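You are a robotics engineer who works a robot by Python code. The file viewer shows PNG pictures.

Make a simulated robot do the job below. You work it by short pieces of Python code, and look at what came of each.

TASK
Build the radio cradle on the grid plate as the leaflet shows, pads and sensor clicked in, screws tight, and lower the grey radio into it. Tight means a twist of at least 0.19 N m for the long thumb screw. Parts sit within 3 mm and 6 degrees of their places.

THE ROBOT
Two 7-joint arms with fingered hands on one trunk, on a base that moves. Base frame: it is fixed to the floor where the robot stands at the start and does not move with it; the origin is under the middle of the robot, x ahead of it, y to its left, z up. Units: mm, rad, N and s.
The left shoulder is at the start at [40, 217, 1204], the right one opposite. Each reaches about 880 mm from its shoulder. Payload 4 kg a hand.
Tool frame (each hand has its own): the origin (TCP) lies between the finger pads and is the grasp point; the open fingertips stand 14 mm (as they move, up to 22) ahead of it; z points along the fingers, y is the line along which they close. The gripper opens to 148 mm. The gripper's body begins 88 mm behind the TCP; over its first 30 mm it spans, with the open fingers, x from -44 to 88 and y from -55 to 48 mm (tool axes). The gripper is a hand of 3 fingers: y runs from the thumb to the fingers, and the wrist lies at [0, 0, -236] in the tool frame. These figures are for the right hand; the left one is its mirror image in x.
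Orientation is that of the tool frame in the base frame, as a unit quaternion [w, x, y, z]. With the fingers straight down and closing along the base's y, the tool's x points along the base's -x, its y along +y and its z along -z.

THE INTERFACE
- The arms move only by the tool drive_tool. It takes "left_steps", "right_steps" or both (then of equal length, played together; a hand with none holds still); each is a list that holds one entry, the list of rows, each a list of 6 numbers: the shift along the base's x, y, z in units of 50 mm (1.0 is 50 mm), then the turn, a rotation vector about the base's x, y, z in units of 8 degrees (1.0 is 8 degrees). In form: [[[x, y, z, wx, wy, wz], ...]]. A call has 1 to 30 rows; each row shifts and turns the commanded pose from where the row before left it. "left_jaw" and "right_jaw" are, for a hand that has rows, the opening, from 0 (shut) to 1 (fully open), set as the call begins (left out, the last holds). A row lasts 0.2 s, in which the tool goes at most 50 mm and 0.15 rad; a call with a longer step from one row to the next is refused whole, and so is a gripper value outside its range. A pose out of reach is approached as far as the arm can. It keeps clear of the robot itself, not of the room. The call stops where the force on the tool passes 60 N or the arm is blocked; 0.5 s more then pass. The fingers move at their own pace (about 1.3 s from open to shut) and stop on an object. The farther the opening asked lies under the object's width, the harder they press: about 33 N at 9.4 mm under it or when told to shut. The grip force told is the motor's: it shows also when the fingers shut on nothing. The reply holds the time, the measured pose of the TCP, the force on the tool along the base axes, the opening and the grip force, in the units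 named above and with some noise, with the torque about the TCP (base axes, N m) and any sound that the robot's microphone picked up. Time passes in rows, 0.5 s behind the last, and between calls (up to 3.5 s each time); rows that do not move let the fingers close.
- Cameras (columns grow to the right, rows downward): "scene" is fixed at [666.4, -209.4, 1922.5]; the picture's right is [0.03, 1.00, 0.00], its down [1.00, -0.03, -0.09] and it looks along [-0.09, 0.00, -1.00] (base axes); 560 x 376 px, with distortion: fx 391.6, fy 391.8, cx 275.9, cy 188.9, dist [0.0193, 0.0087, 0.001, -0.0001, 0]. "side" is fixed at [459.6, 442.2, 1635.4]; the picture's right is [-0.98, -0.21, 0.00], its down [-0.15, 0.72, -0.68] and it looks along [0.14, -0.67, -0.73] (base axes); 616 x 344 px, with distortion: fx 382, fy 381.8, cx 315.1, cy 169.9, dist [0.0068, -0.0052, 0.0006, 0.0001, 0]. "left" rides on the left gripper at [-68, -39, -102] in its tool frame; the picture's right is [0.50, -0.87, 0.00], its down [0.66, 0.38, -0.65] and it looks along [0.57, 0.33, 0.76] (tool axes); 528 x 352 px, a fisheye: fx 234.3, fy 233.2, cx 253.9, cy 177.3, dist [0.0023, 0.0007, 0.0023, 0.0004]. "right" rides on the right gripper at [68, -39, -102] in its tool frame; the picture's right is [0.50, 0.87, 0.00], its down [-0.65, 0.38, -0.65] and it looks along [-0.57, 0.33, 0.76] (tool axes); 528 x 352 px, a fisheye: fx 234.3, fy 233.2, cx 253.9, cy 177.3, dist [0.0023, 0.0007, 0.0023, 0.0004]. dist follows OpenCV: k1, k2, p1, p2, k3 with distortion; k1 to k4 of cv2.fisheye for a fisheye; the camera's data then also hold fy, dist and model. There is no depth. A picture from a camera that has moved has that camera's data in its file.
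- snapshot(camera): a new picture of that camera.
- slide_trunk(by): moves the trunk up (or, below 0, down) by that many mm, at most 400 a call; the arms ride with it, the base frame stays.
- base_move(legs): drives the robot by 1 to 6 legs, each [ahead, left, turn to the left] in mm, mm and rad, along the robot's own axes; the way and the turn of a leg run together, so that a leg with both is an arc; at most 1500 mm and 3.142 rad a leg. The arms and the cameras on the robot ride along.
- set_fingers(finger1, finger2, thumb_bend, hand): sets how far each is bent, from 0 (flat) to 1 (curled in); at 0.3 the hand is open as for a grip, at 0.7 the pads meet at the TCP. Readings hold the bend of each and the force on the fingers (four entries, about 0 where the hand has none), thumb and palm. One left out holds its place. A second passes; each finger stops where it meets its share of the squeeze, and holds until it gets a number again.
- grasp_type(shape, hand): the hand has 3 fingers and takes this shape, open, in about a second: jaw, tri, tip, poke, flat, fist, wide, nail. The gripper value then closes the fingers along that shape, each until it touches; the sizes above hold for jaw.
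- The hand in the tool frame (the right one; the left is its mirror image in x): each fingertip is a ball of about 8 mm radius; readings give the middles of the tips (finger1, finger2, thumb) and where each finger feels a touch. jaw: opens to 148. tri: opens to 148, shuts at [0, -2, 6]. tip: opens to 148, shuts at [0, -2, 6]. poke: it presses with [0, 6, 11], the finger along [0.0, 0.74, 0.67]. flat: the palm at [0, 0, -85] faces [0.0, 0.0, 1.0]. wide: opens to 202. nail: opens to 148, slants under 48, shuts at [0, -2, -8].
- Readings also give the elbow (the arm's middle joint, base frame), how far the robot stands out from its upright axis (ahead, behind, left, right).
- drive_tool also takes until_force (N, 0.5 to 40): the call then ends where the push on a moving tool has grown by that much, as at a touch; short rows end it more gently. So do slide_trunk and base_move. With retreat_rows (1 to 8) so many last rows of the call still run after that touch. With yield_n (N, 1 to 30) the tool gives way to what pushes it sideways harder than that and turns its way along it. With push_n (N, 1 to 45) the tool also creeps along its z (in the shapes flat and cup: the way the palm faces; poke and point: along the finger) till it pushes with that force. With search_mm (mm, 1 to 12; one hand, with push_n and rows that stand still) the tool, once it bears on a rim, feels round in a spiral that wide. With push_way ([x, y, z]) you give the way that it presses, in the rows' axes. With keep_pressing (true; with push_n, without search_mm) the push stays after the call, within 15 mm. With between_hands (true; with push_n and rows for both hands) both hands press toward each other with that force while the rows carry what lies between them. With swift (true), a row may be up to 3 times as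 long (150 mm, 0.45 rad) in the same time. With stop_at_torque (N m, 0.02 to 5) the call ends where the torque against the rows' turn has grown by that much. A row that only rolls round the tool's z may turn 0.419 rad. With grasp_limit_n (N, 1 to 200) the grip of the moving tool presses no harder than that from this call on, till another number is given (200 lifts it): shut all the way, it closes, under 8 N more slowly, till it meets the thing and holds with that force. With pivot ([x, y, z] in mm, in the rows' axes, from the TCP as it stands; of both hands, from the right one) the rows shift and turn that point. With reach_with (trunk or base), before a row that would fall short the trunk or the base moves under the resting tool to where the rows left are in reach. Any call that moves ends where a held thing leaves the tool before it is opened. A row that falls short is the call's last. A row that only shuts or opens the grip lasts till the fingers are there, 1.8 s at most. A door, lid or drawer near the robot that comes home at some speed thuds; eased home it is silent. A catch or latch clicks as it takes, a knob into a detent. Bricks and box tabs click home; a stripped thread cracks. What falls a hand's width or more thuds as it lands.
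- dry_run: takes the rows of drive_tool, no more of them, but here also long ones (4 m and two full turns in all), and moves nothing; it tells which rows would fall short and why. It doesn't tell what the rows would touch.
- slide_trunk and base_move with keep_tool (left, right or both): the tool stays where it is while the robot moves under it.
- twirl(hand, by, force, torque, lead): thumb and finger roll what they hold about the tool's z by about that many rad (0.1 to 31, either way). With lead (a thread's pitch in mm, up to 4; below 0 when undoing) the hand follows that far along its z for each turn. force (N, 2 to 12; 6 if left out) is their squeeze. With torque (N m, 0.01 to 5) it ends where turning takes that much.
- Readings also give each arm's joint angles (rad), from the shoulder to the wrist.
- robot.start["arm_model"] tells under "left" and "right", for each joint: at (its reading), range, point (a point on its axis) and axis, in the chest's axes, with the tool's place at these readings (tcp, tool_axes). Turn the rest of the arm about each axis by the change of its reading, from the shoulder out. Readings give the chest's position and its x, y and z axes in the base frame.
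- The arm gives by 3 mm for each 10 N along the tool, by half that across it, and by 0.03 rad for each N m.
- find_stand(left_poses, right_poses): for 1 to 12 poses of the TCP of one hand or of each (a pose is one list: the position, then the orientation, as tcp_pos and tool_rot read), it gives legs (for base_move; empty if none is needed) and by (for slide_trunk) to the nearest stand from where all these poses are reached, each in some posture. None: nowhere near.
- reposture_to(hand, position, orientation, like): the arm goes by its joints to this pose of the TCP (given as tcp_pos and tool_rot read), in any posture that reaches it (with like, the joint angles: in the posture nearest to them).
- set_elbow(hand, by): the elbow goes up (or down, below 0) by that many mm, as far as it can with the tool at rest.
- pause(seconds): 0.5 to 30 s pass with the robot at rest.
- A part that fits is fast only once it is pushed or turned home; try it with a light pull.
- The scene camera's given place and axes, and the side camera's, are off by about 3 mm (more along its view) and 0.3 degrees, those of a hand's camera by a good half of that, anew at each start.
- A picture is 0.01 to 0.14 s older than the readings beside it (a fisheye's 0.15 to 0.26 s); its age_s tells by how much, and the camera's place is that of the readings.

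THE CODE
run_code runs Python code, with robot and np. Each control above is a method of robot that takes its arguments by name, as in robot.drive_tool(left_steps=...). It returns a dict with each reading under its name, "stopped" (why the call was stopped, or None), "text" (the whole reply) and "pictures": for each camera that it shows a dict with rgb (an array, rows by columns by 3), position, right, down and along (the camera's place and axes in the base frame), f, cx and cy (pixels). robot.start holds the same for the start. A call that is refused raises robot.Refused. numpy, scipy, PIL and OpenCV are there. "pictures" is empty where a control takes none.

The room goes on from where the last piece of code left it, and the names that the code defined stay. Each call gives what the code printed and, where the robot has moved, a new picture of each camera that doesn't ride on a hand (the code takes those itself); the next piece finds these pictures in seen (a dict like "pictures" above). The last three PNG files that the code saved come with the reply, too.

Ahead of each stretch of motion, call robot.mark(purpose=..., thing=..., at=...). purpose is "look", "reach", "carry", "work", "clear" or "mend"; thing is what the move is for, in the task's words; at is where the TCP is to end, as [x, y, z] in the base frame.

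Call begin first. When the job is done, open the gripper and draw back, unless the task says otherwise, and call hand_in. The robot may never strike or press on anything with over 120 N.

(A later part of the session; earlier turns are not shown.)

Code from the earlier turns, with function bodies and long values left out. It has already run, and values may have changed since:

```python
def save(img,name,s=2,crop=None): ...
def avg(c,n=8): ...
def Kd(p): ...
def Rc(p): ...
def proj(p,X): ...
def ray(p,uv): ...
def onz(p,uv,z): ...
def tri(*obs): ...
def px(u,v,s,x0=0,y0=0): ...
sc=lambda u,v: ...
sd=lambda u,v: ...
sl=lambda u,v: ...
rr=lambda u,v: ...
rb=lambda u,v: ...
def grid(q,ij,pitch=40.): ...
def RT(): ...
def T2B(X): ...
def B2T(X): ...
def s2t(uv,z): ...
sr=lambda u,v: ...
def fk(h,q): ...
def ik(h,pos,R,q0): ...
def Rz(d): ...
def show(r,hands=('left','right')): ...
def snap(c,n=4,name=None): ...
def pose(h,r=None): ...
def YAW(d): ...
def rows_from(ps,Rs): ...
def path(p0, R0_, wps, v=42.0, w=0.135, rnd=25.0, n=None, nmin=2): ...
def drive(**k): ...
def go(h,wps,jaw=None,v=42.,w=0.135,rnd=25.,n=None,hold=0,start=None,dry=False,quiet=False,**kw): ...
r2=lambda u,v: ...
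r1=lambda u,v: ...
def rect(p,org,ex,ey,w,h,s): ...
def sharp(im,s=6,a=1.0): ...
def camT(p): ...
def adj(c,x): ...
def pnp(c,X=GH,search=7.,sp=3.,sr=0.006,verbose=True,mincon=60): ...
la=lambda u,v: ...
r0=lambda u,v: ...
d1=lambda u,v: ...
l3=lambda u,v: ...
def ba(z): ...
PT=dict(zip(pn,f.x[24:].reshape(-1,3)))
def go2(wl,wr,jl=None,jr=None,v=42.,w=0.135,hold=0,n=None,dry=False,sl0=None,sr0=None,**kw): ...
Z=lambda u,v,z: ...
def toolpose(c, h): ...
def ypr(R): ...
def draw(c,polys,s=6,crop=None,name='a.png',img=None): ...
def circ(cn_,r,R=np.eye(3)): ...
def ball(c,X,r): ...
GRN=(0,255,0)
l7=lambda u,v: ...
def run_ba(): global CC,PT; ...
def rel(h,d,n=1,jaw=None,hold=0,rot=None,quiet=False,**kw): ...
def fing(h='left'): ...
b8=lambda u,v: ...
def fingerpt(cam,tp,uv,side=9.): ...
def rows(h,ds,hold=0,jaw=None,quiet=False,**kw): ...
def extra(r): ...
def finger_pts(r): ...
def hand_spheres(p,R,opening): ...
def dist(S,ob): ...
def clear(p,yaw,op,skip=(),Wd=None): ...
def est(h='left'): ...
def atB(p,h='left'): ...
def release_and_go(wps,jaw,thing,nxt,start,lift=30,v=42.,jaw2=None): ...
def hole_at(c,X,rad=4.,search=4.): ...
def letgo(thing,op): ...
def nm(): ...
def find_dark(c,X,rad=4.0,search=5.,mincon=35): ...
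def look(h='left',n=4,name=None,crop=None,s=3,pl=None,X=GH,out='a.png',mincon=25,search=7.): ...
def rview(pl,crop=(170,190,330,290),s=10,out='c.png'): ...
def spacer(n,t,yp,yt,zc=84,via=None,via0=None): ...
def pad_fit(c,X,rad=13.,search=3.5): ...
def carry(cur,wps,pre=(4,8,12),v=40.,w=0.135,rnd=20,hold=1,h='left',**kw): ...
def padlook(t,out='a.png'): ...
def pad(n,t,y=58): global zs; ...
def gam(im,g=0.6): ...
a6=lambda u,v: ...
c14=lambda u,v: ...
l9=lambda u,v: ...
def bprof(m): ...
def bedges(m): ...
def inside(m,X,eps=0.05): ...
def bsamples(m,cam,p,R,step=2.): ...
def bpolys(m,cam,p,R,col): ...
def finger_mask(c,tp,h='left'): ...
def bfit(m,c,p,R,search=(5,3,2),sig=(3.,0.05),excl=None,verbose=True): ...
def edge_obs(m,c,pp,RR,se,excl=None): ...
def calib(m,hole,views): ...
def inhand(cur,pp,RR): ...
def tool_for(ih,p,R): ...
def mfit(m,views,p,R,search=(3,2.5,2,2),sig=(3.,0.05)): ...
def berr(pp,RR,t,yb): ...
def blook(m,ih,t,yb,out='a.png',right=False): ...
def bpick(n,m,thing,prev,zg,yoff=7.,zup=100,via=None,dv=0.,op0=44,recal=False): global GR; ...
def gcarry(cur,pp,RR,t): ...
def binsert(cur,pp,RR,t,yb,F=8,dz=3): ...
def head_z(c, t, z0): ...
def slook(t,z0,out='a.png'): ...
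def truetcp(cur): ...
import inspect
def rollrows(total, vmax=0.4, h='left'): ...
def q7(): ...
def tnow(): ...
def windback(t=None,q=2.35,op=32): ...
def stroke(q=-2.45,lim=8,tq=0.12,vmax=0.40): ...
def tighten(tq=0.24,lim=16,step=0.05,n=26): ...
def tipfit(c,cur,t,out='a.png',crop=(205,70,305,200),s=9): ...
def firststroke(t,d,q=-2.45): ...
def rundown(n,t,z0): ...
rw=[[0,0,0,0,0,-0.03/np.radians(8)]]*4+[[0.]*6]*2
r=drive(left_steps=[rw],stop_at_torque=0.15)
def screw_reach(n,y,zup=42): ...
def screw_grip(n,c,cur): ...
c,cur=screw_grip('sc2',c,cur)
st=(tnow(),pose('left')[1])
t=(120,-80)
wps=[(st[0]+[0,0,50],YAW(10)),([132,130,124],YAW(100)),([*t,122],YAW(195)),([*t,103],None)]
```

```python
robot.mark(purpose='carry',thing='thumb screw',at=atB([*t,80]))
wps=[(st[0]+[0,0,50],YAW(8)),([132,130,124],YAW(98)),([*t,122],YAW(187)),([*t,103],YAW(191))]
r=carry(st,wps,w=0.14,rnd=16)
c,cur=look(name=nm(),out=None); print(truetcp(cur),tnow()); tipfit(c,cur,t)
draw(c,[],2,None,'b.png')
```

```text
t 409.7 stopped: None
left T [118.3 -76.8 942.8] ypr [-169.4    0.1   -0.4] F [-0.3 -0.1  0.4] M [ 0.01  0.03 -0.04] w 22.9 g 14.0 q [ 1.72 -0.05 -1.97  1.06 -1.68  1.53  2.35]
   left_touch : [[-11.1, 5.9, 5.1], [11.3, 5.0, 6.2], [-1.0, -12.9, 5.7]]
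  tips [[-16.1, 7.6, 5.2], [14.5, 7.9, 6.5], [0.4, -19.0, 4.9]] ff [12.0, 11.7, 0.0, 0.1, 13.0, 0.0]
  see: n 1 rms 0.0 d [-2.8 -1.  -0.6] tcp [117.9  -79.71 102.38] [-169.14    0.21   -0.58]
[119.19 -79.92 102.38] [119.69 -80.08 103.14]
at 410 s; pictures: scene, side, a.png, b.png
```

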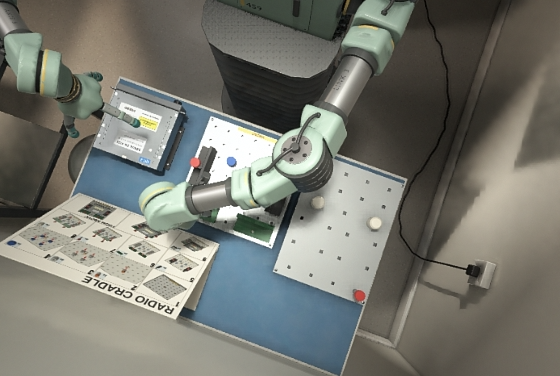

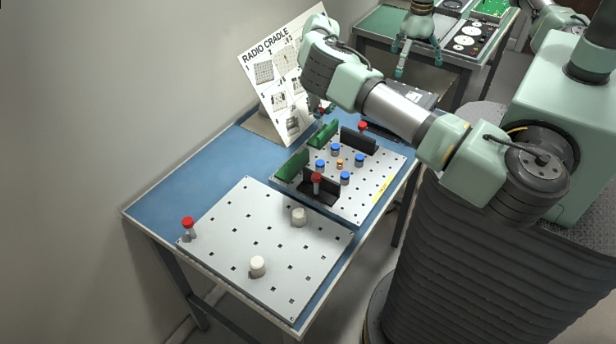

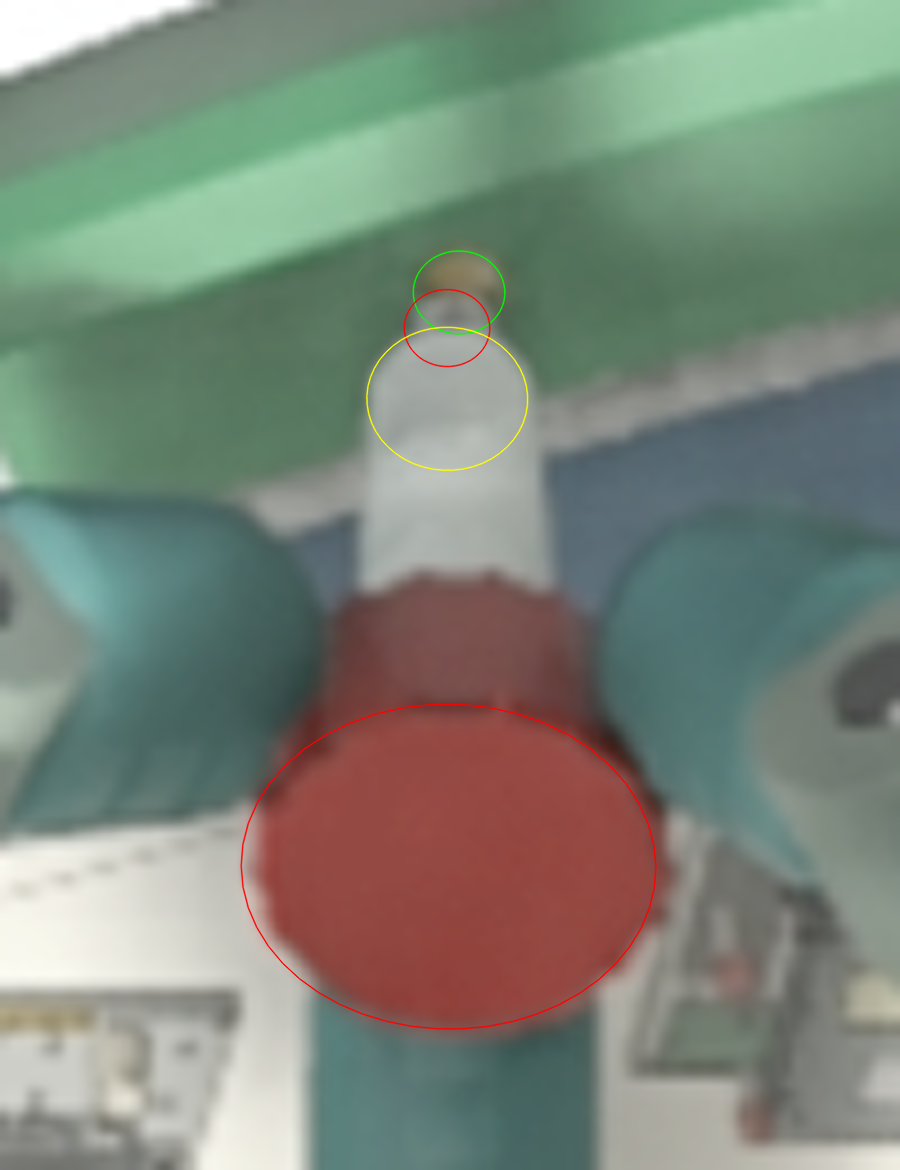

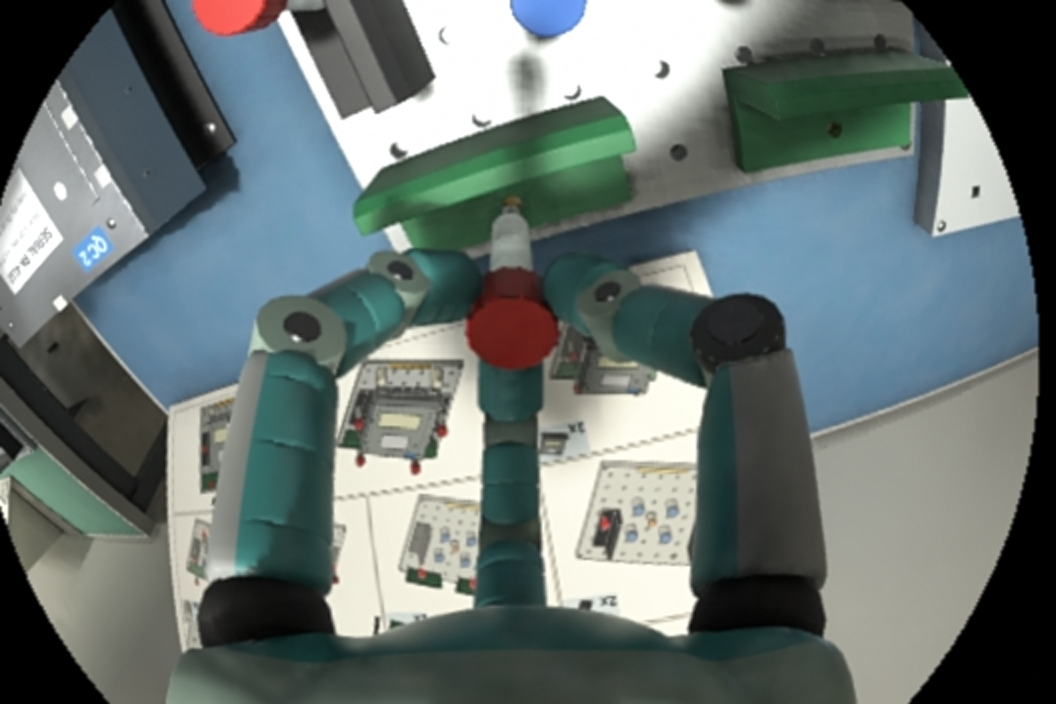

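```python
def tipcorr(c,cur,t,tip_r,tip_a,hole_r,hole_a):
    e=c['position']-np.array([*t,0]); a=-e[:2]/np.linalg.norm(e[:2]); rr=c['right'][:2]/np.linalg.norm(c['right'][:2])
    tip=(truetcp(cur)+cur[1][:,2]*82)[:2]+tip_r*rr+tip_a*a; hole=np.array(t,float)+hole_r*rr+hole_a*a
    print('tip',tip,'hole',hole); return hole-tip
k=tipcorr(c,cur,t,0.7,0.2,0.2,-0.3); print(k)
assert np.linalg.norm(k)<2.5
r=rows('left',[[k[0],k[1],-3],[0,0,-3]]+[[0,0,-2.5]]*10,until_force=4)
c,cur=look(name=nm(),out=None); print(truetcp(cur),tnow()); tipfit(c,cur,t); print(head_z(c,t,cur[0][2]+2.5))
```

```text
tip [119.31 -80.16] hole [119.78 -79.71]
[0.47 0.45]
t 412.4 stopped: stopped in row 11 (left hand): the force on the tool changed by as much as was asked; the commanded pose now lies on the row's line, as far along as the tool got
left T [119.4 -76.9 919.4] ypr [-169.4    0.1   -0.4] F [-0.7 -1.3 -1.2] M [0.01 0.01 0.01] w 24.1 g 16.3 q [ 1.67 -0.06 -1.98  1.04 -1.69  1.5   2.36]
   left_touch : [[-11.9, 6.1, 5.3], [11.2, 5.9, 6.0], [-1.3, -12.9, 4.9]]
   stopped in row 11 (left hand) : the force on the tool changed by as much as was asked; the commanded pose now lies on the row's line, as far along as the tool got
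  tips [[-15.2, 8.8, 5.7], [15.6, 8.8, 5.9], [-1.2, -18.0, 4.7]] ff [14.9, 13.2, 0.0, 0.0, 14.8, 0.0]
  see: n 1 rms 0.01 d [-2.1 -0.1 -0.4] tcp [119.68 -79.94  79.45] [-169.24    0.16   -0.42]
[120.97 -80.14  79.45] [120.8  -80.18  79.74]
(np.float64(82.16), -0.32, np.float64(12.65), 37)
at 412 s; pictures: scene, side, a.png
```

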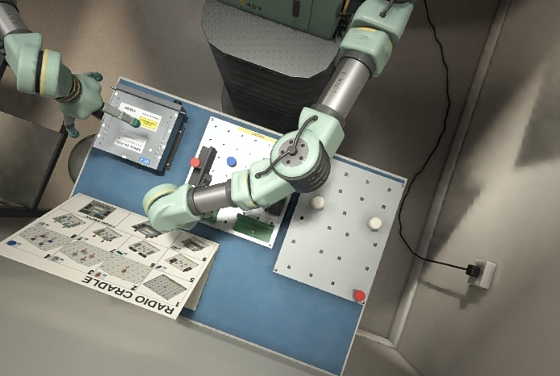

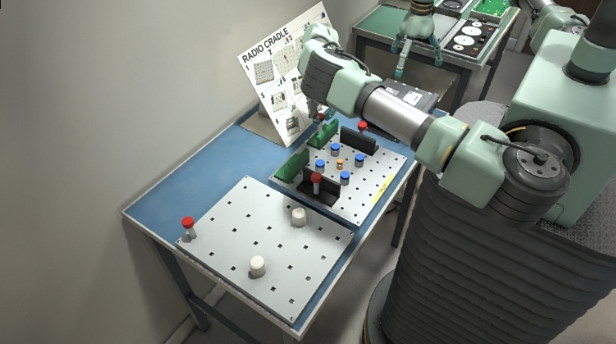

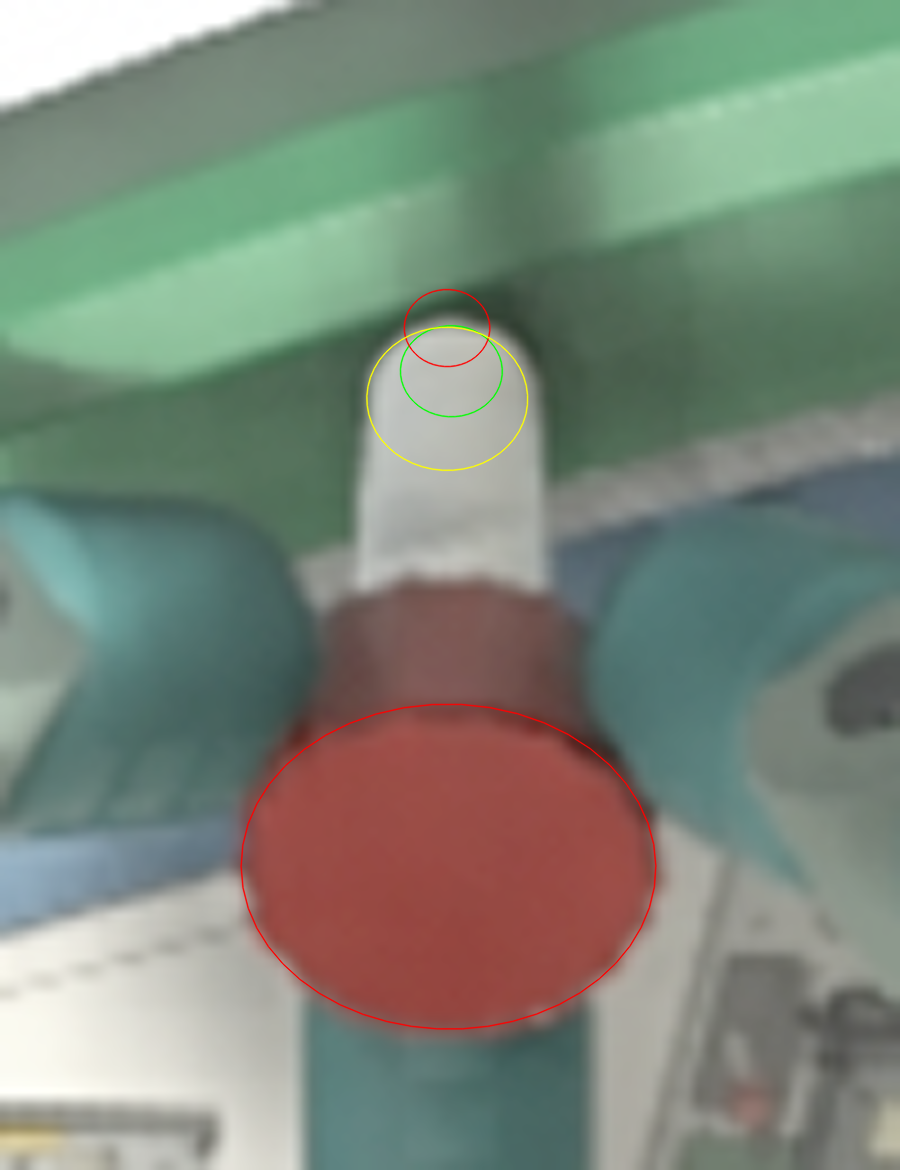

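```python
r=firststroke(t,[-0.5,0.1,-1.2],q=-2.85)
c,cur,hz=slook(t,81); print(truetcp(cur),tnow())
```

```text
t 416.6 stopped: None
left T [120.4 -75.8 918.8] ypr [-107.5   -0.1   -0.1] F [ 1.4 -2.9 -1.8] M [-0.04 -0.01  0.03] w 23.1 g 7.9 q [ 1.71 -0.08 -2.05  1.04 -1.61  1.45 -2.84]
   left_touch : [[-12.7, 6.0, 5.8], [10.3, 5.8, 6.0], [-1.3, -13.0, 4.6]]
  tips [[-16.6, 8.4, 5.5], [15.6, 8.8, 5.9], [-0.1, -19.2, 5.1]] ff [7.9, 5.6, 0.0, 0.0, 6.6, 0.0]
  see: n 10 rms 0.11 d [-0.2 -1.5  0.1] tcp [120.06 -79.76  79.8 ] [-106.9    -0.13   -0.14]
  head (np.float64(81.48), -0.14, np.float64(12.79), 32)
[120.84 -78.71  79.8 ] [121.75 -79.05  79.14]
at 417 s; pictures: scene, side, a.png
```

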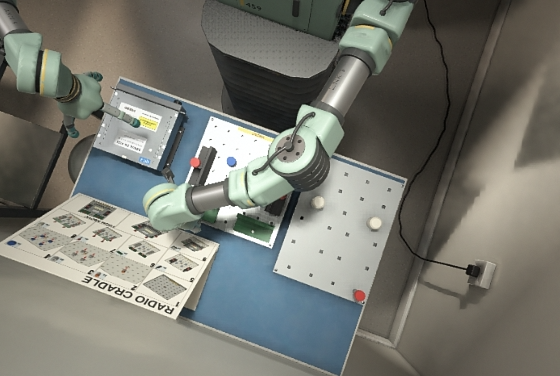

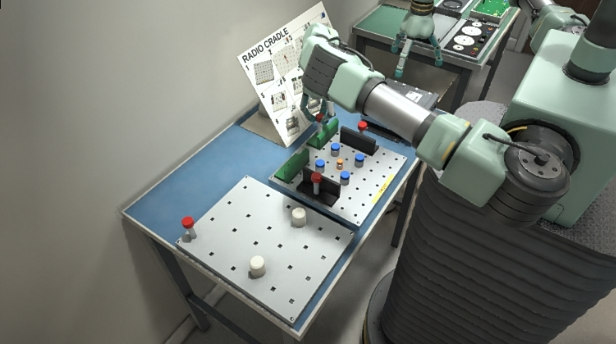

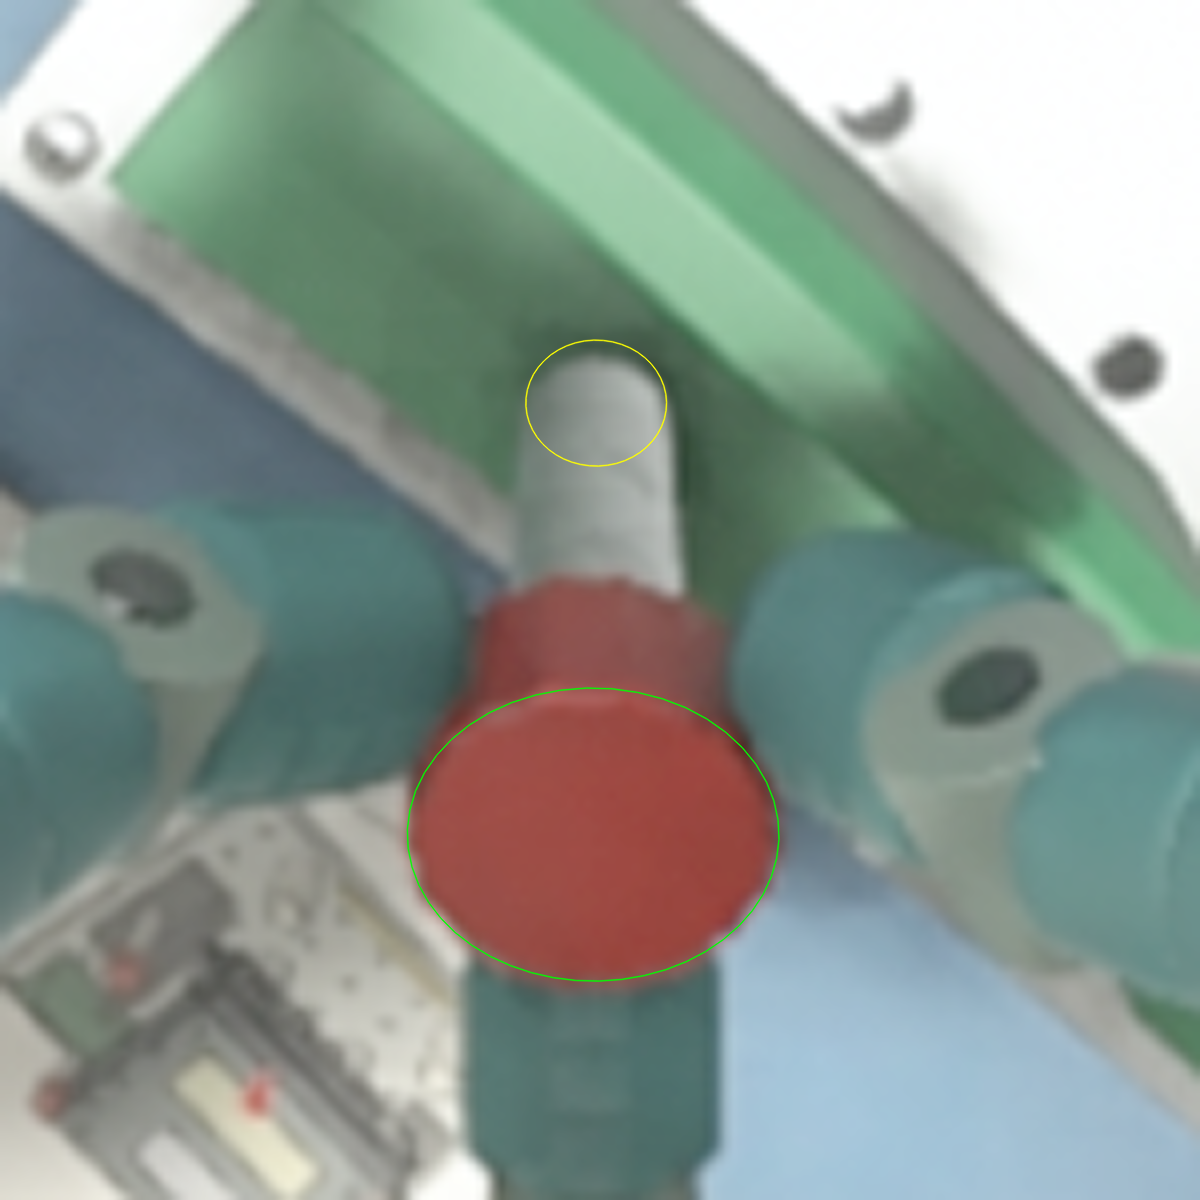

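```python
def rundown(n,t,z0,qa=2.85,qb=-2.85):
    for k in range(n):
        windback(t,q=qa); r=stroke(q=qb)
        if r['stopped']: break
    return slook(t,z0)
c,cur,hz=rundown(4,(*t,77),77.5); print(truetcp(cur))
```

```text
t 420.6 stopped: None
left T [116.5 -76.9 917.7] ypr [-141.5    0.1    0.1] F [-0.2 -0.4  0.6] M [0.01 0.   0.01] w 31.1 g 0.0 q [ 1.66 -0.05 -1.96  1.05 -1.74  1.52  2.85]
t 425.5 stopped: None
left T [117.4 -75.8 916.5] ypr [-108.3   -0.    -0.2] F [-2.3 -1.6 -0.5] M [-0.03  0.01  0.03] w 20.9 g 7.7 q [ 1.7  -0.07 -2.05  1.05 -1.61  1.44 -2.84]
   left_touch : [[-12.2, 7.5, 5.5], [11.3, 7.7, 5.8], [-0.8, -11.1, 5.5]]
t 429.5 stopped: None
left T [117.9 -77.2 917.3] ypr [-141.8    0.3   -0.2] F [ 1.   0.2 -0.2] M [ 0.   -0.01 -0.03] w 32.0 g 0.1 q [ 1.66 -0.06 -1.96  1.03 -1.73  1.52  2.83]
t 434.3 stopped: None
left T [117.4 -76.4 916.4] ypr [-107.3   -0.1   -0.2] F [ 0.9  0.9 -0.2] M [ 0.01 -0.01  0.01] w 22.6 g 8.1 q [ 1.7  -0.08 -2.05  1.04 -1.61  1.44 -2.83]
   left_touch : [[-11.7, 5.8, 5.9], [11.6, 6.6, 6.3], [-1.1, -11.7, 6.2]]
t 439.0 stopped: None
left T [119.4 -74.8 916.4] ypr [-141.8    0.    -0.2] F [0.6 0.1 0.1] M [ 0.01 -0.04  0.04] w 31.8 g 0.1 q [ 1.66 -0.06 -1.96  1.04 -1.73  1.52  2.83]
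t 443.7 stopped: None
left T [119.1 -76.3 915.7] ypr [-107.8   -0.1   -0.4] F [-2.2 -1.3 -0.3] M [-0.    0.01  0.03] w 22.2 g 8.3 q [ 1.7  -0.07 -2.05  1.04 -1.61  1.44 -2.84]
   left_touch : [[-11.6, 7.4, 5.2], [9.9, 6.9, 6.3], [0.5, -12.9, 5.9]]
t 448.4 stopped: None
left T [119.6 -76.6 918.6] ypr [-141.8    0.2   -0.1] F [-0.4 -0.5 -0.6] M [0. 0. 0.] w 31.0 g 0.0 q [ 1.68 -0.07 -2.    1.03 -1.67  1.5   2.83]
t 452.5 stopped: stopped in row 15 (left hand): the torque grew by the amount asked; the commanded pose is now the measured one
left T [117.3 -74.4 918.6] ypr [-42.2   0.2   0.4] F [-3.   4.7  0.8] M [0.   0.05 0.04] w 22.9 g 7.9 q [ 1.7  -0.08 -2.05  1.03 -1.61  1.46 -1.71]
   left_touch : [[-12.4, 7.1, 6.5], [6.7, 7.2, 4.2], [-1.5, -15.1, 5.7]]
   stopped in row 15 (left hand) : the torque grew by the amount asked; the commanded pose is now the measured one
  no pnp operands could not be broadcast together with shapes (0,2) (0,)  nominal [119.41 -77.12  77.77] [-41.92   0.26   0.28]
  head (np.float64(79.03), -0.69, np.float64(12.31), 38)
[118.79 -75.98  77.78]
at 453 s; pictures: scene, side, a.png
```

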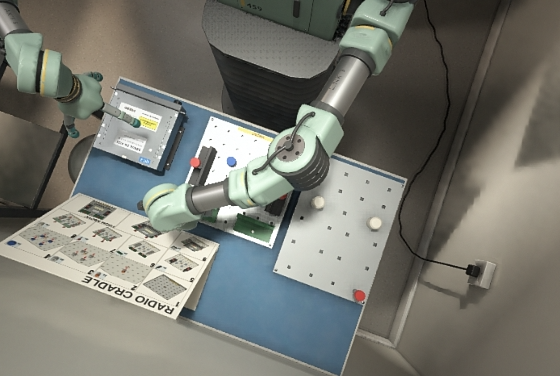

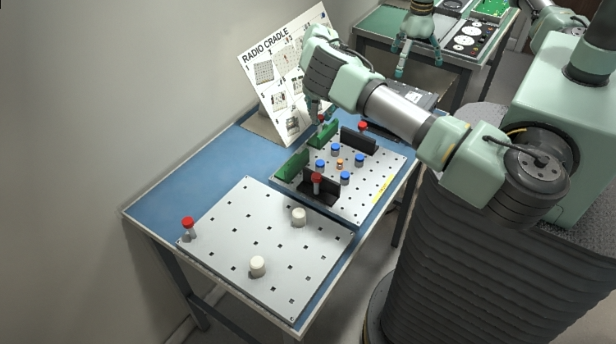

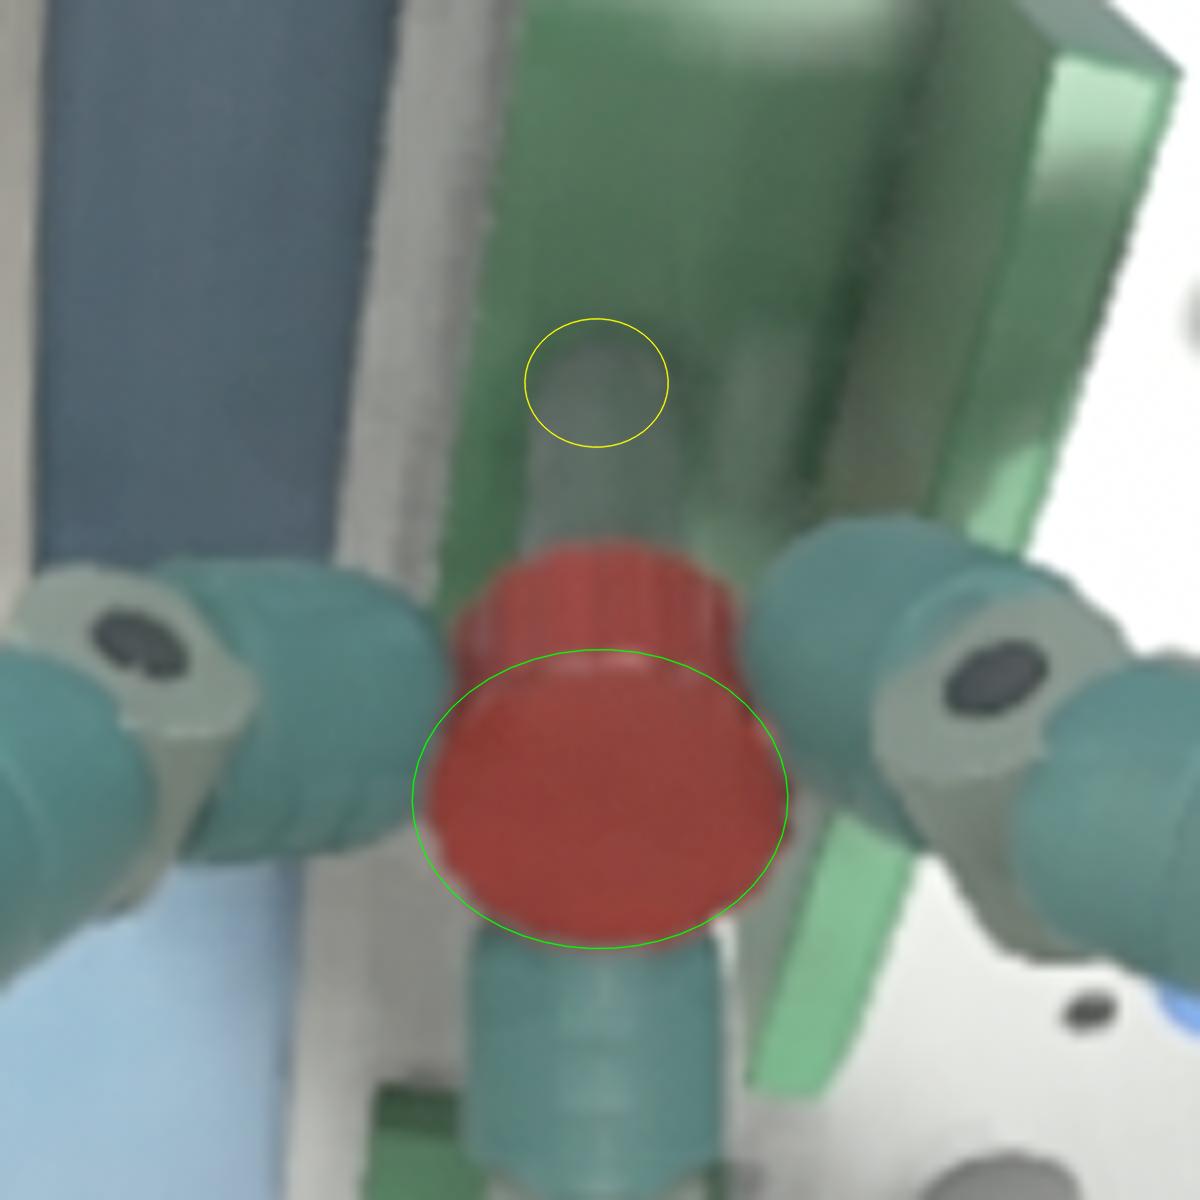

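```python
r=tighten(tq=0.26,step=0.05,n=18)
c,cur,hz=slook(t,77.5); print(truetcp(cur),tnow())
```

```text
t 456.1 stopped: stopped in row 10 (left hand): the torque grew by the amount asked; the commanded pose is now the measured one
left T [120.5 -74.9 917.6] ypr [-61.1  -0.1   0.2] F [ 0.3  1.2 -0.2] M [0.01 0.08 0.2 ] w 22.2 g 15.9 q [ 1.71 -0.08 -2.05  1.03 -1.61  1.46 -2.04]
   left_touch : [[-10.1, 6.4, 5.2], [10.7, 4.0, 5.1], [-0.2, -16.1, 5.6]]
   stopped in row 10 (left hand) : the torque grew by the amount asked; the commanded pose is now the measured one
  tips [[-14.2, 10.4, 3.9], [14.3, 6.2, 5.3], [0.1, -20.2, 6.4]] ff [14.8, 12.2, 0.0, 0.1, 19.5, 0.0]
turned -18.9
  see: n 8 rms 0.07 d [ 0.2 -0.7  0.5] tcp [122.69 -78.25  77.93] [-61.75  -0.08   0.15]
  head (np.float64(77.57), 0.28, np.float64(12.52), 28)
[122.5  -76.96  77.93] [121.92 -78.12  77.94]
at 456 s; pictures: scene, side, a.png
```

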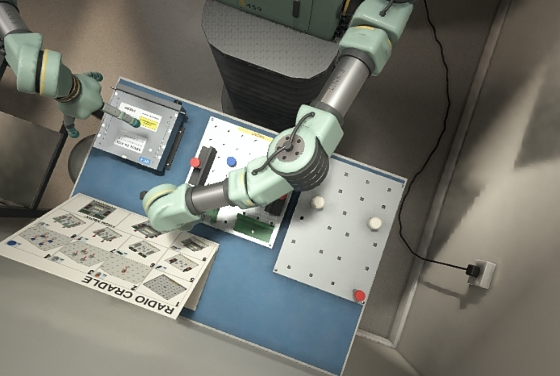

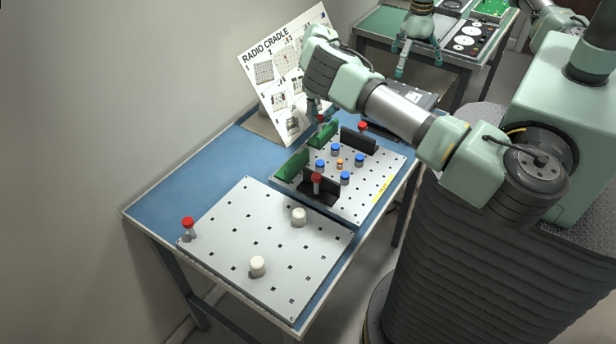

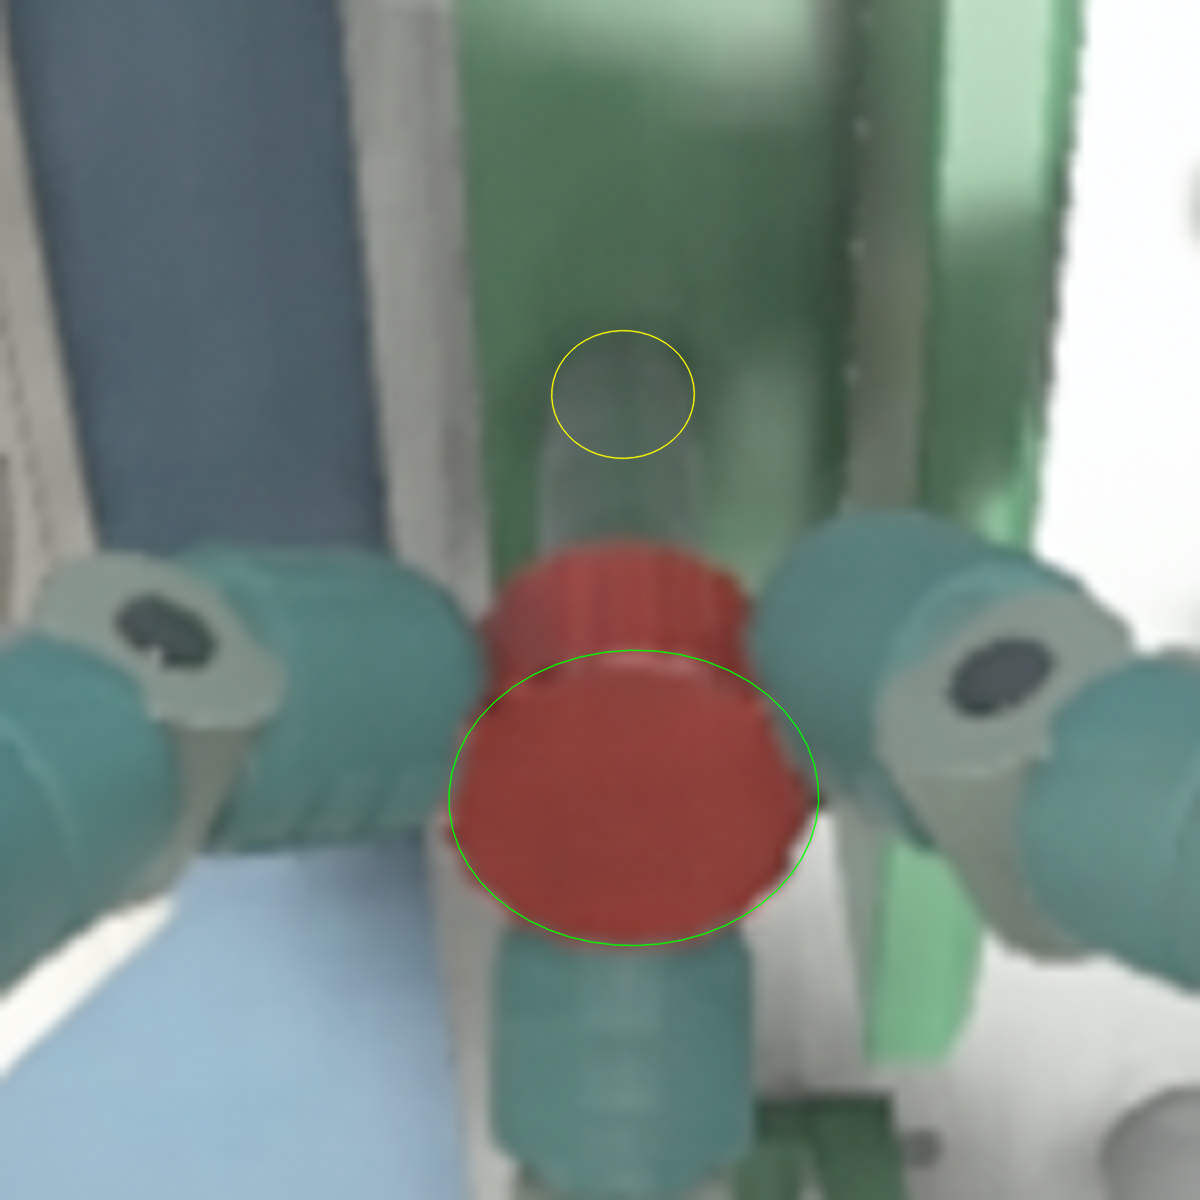

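```python
rw=[[0,0,0,0,0,-0.028/np.radians(8)]]*4+[[0.]*6]*2
r=drive(left_steps=[rw],stop_at_torque=0.16); show(r,('left',)); extra(r); fing()
```

```text
t 458.6 stopped: None
left T [120.8 -75.1 917.4] ypr [-67.1  -0.1   0.2] F [-0.4 -1.4  0.8] M [-0.02  0.03  0.37] w 22.3 g 16.4 q [ 1.7  -0.08 -2.06  1.03 -1.61  1.46 -2.15]
   left_mean force : [-0.44, -1.69, 1.2]
   left_touch : [[-10.3, 6.0, 4.7], [10.5, 3.5, 5.3], [-0.1, -16.4, 6.1]]
  tips [[-12.9, 9.7, 4.8], [15.4, 5.9, 5.2], [0.1, -20.2, 6.4]] ff [15.0, 12.2, 0.0, 0.0, 20.7, 0.0]
at 459 s; pictures: scene, side
```

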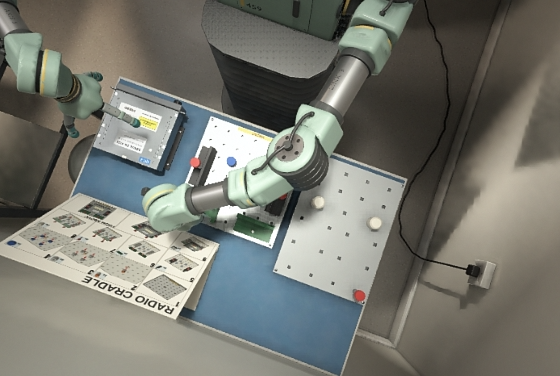

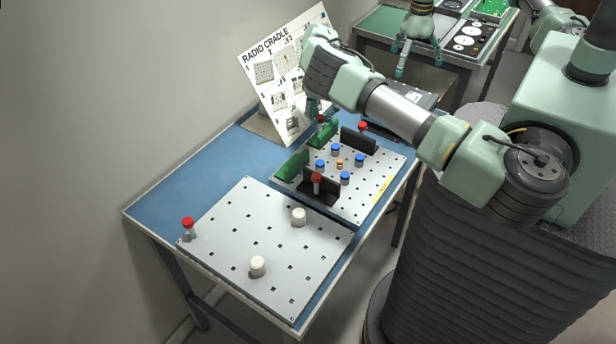

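```python
c,cur,f=screw_reach('sc3',60)
```

```text
see: n 9 rms 0.05 d [-0.5 -0.9 -0.7] tcp [122.63 -78.63  78.06] [-67.69  -0.34  -0.12]
t 465.0 stopped: None
left T [175.2 396.1 936. ] ypr [59.9  0.2 -0.1] F [-0.  -0.4  0.4] M [ 0.03 -0.07 -0.01] w 38.8 g 0.0 q [ 1.73  0.65 -2.16  0.83 -1.59  1.55 -0.89]
  see: n 4 rms 0.06 d [ 0.1  0.3 -0.5] tcp [176.55 394.75  95.66] [60.06  0.15  0.03]
head off (array([ 1.44, -0.35]), np.float64(12.62), 41) true [175.56 393.91  95.66]
at 465 s; pictures: scene, side, a.png
```

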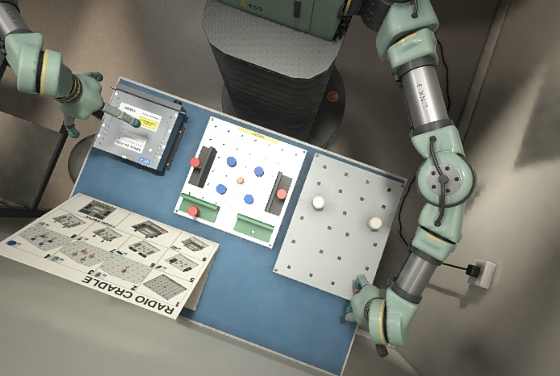

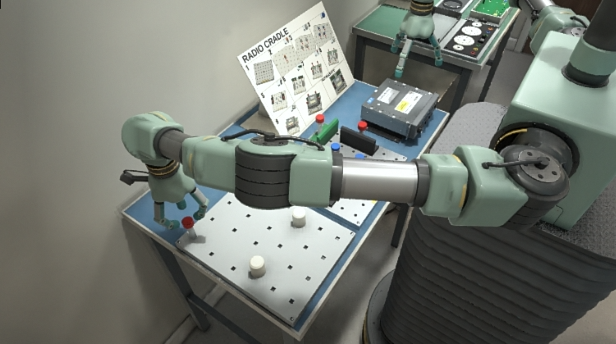

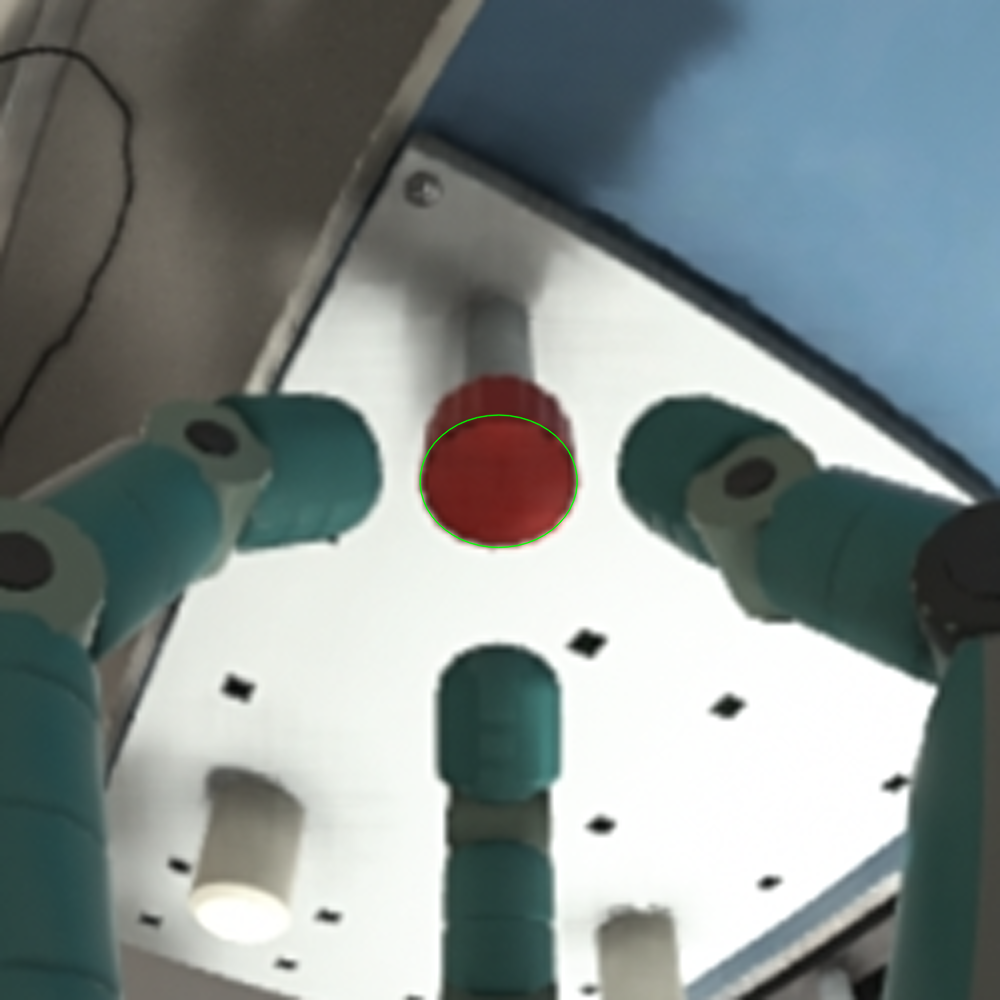

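```python
c,cur=screw_grip('sc3',c,cur)
st=(tnow(),pose('left')[1]); t=(120,80)
wps=[(st[0]+[0,0,50],YAW(68)),([*t,122],YAW(206)),([*t,103],YAW(210))]
d=go('left',wps,start=st,dry=True,v=40,w=0.14,rnd=16); assert 'every row is in reach' in d['text']
robot.mark(purpose='carry',thing='thumb screw',at=atB([*t,80]))
r=carry(st,wps,w=0.14,rnd=16)
c,cur=look(name=nm(),out=None); print(truetcp(cur),tnow()); tipfit(c,cur,t)
draw(c,[],2,None,'b.png')
```

```text
(array([ 1.27, -0.48]), np.float64(12.65), 41)
t 466.5 stopped: None
left T [172.8 396.2 909.1] ypr [59.9  0.2 -0.1] F [ 0.4 -0.5  0. ] M [-0.03 -0.    0.01] w 38.8 g 0.1 q [ 1.67  0.65 -2.14  0.83 -1.58  1.5  -0.87]
  tips [[-23.8, 14.2, 6.3], [23.1, 13.1, 5.8], [-0.2, -26.5, 6.0]] ff [0.1, 0.0, 0.1, 0.0, 0.1, 0.0]
true [174.16 392.99  69.44]
t 467.8 stopped: None
left T [172.8 396.6 908.6] ypr [59.9  0.2 -0.1] F [ 0.5 -0.7  0.3] M [ 0.   -0.03  0.  ] w 22.1 g 14.6 q [ 1.67  0.65 -2.14  0.83 -1.58  1.5  -0.87]
   left_mean force : [-0.09, 0.1, 0.16]
   left_touch : [[-12.0, 7.9, 5.5], [10.9, 6.8, 5.4], [0.3, -12.2, 5.4]]
  tips [[-16.2, 9.5, 5.0], [14.8, 8.8, 4.9], [0.2, -16.9, 4.4]] ff [14.0, 12.8, 0.0, 0.0, 14.2, 0.0]
  no pnp operands could not be broadcast together with shapes (0,2) (0,)  nominal [174.53 395.4   68.14] [60.04  0.16 -0.07]
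in hand [-1.53  0.66] (array([-1.86,  0.98]), np.float64(12.41), 35)
21 rows; every row is in reach
left fingertips at the last pose, as now bent (base frame): [[672.0, -284.0, 936.0], [703.0, -279.0, 936.0], [684.0, -255.0, 936.0]]
t 474.1 stopped: None
left T [119.2  84.2 941.9] ypr [-149.9    0.3    0. ] F [-0.2  0.9  0. ] M [0.02 0.01 0.  ] w 21.8 g 14.3 q [ 1.78  0.33 -2.04  1.39 -1.7   1.46  2.65]
   left_touch : [[-11.7, 6.5, 4.8], [10.4, 7.4, 5.2], [-0.7, -12.4, 5.9]]
  tips [[-17.5, 10.5, 5.1], [14.8, 8.8, 4.9], [0.2, -16.9, 4.4]] ff [13.0, 11.3, 0.1, 0.0, 12.7, 0.0]
  see: n 4 rms 0.22 d [-3.1 -0.5 -0.3] tcp [117.74  80.65 102.93] [-149.72    0.48   -0.08]
[119.02  80.88 102.92] [120.57  80.95 102.24]
at 474 s; pictures: scene, side, a.png, b.png
```

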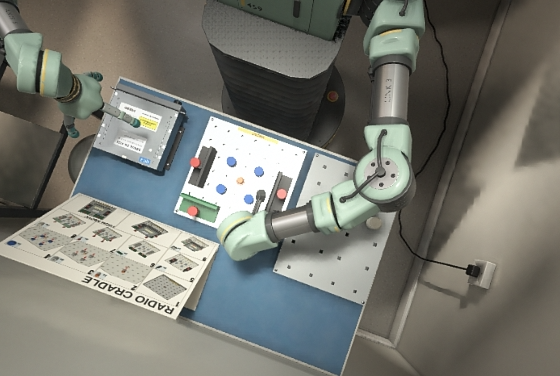

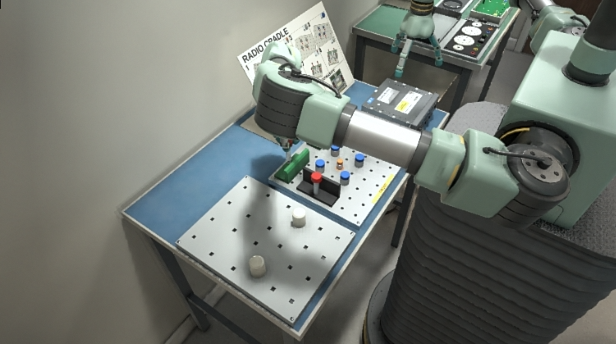

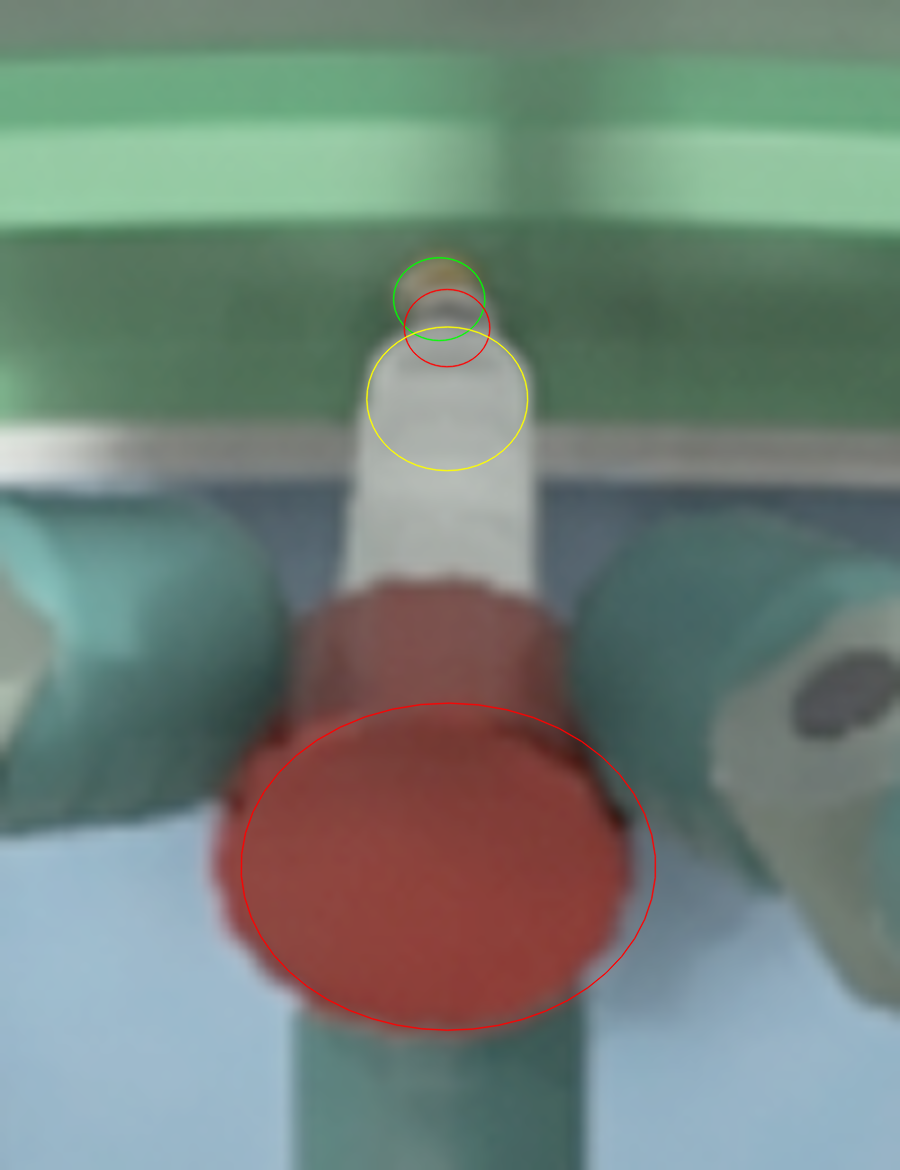

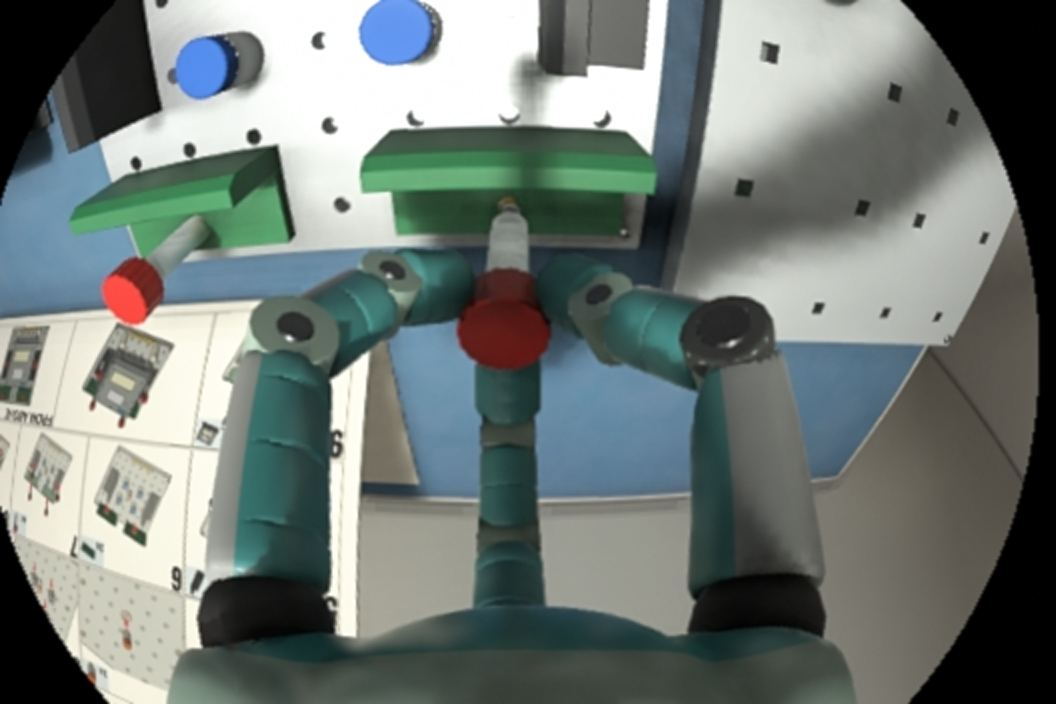

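```python
k=tipcorr(c,cur,t,0.35,0.3,-0.1,-0.6); print(k)
assert np.linalg.norm(k)<2.5
r=rows('left',[[k[0],k[1],-3],[0,0,-3]]+[[0,0,-2.5]]*10,until_force=4)
c,cur=look(name=nm(),out=None); print(truetcp(cur),tnow()); tipfit(c,cur,t); print(head_z(c,t,cur[0][2]+2.5))
```

```text
tip [118.64  81.12] hole [119.4  79.9]
[ 0.76 -1.22]
t 476.8 stopped: stopped in row 11 (left hand): the force on the tool changed by as much as was asked; the commanded pose now lies on the row's line, as far along as the tool got
left T [119.   83.3 918.3] ypr [-149.9    0.4    0.1] F [ 0.2  2.5 -0.3] M [-0.   -0.02  0.  ] w 21.7 g 19.2 q [ 1.74  0.32 -2.04  1.38 -1.72  1.42  2.66]
   left_touch : [[-12.0, 7.8, 4.6], [10.4, 7.2, 4.9], [0.8, -12.5, 5.7]]
   stopped in row 11 (left hand) : the force on the tool changed by as much as was asked; the commanded pose now lies on the row's line, as far along as the tool got
  tips [[-16.1, 10.2, 5.4], [14.8, 8.8, 4.9], [-0.4, -17.1, 6.6]] ff [17.4, 16.0, 0.1, 0.0, 18.0, 0.1]
  see: n 5 rms 0.23 d [-1.1  1.2 -0.2] tcp [119.21  81.1   79.96] [-149.76    0.37   -0.03]
[120.5   81.34  79.95] [120.4   80.02  78.64]
(np.float64(82.42), -0.5, np.float64(12.66), 30)
at 477 s; pictures: scene, side, a.png
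```

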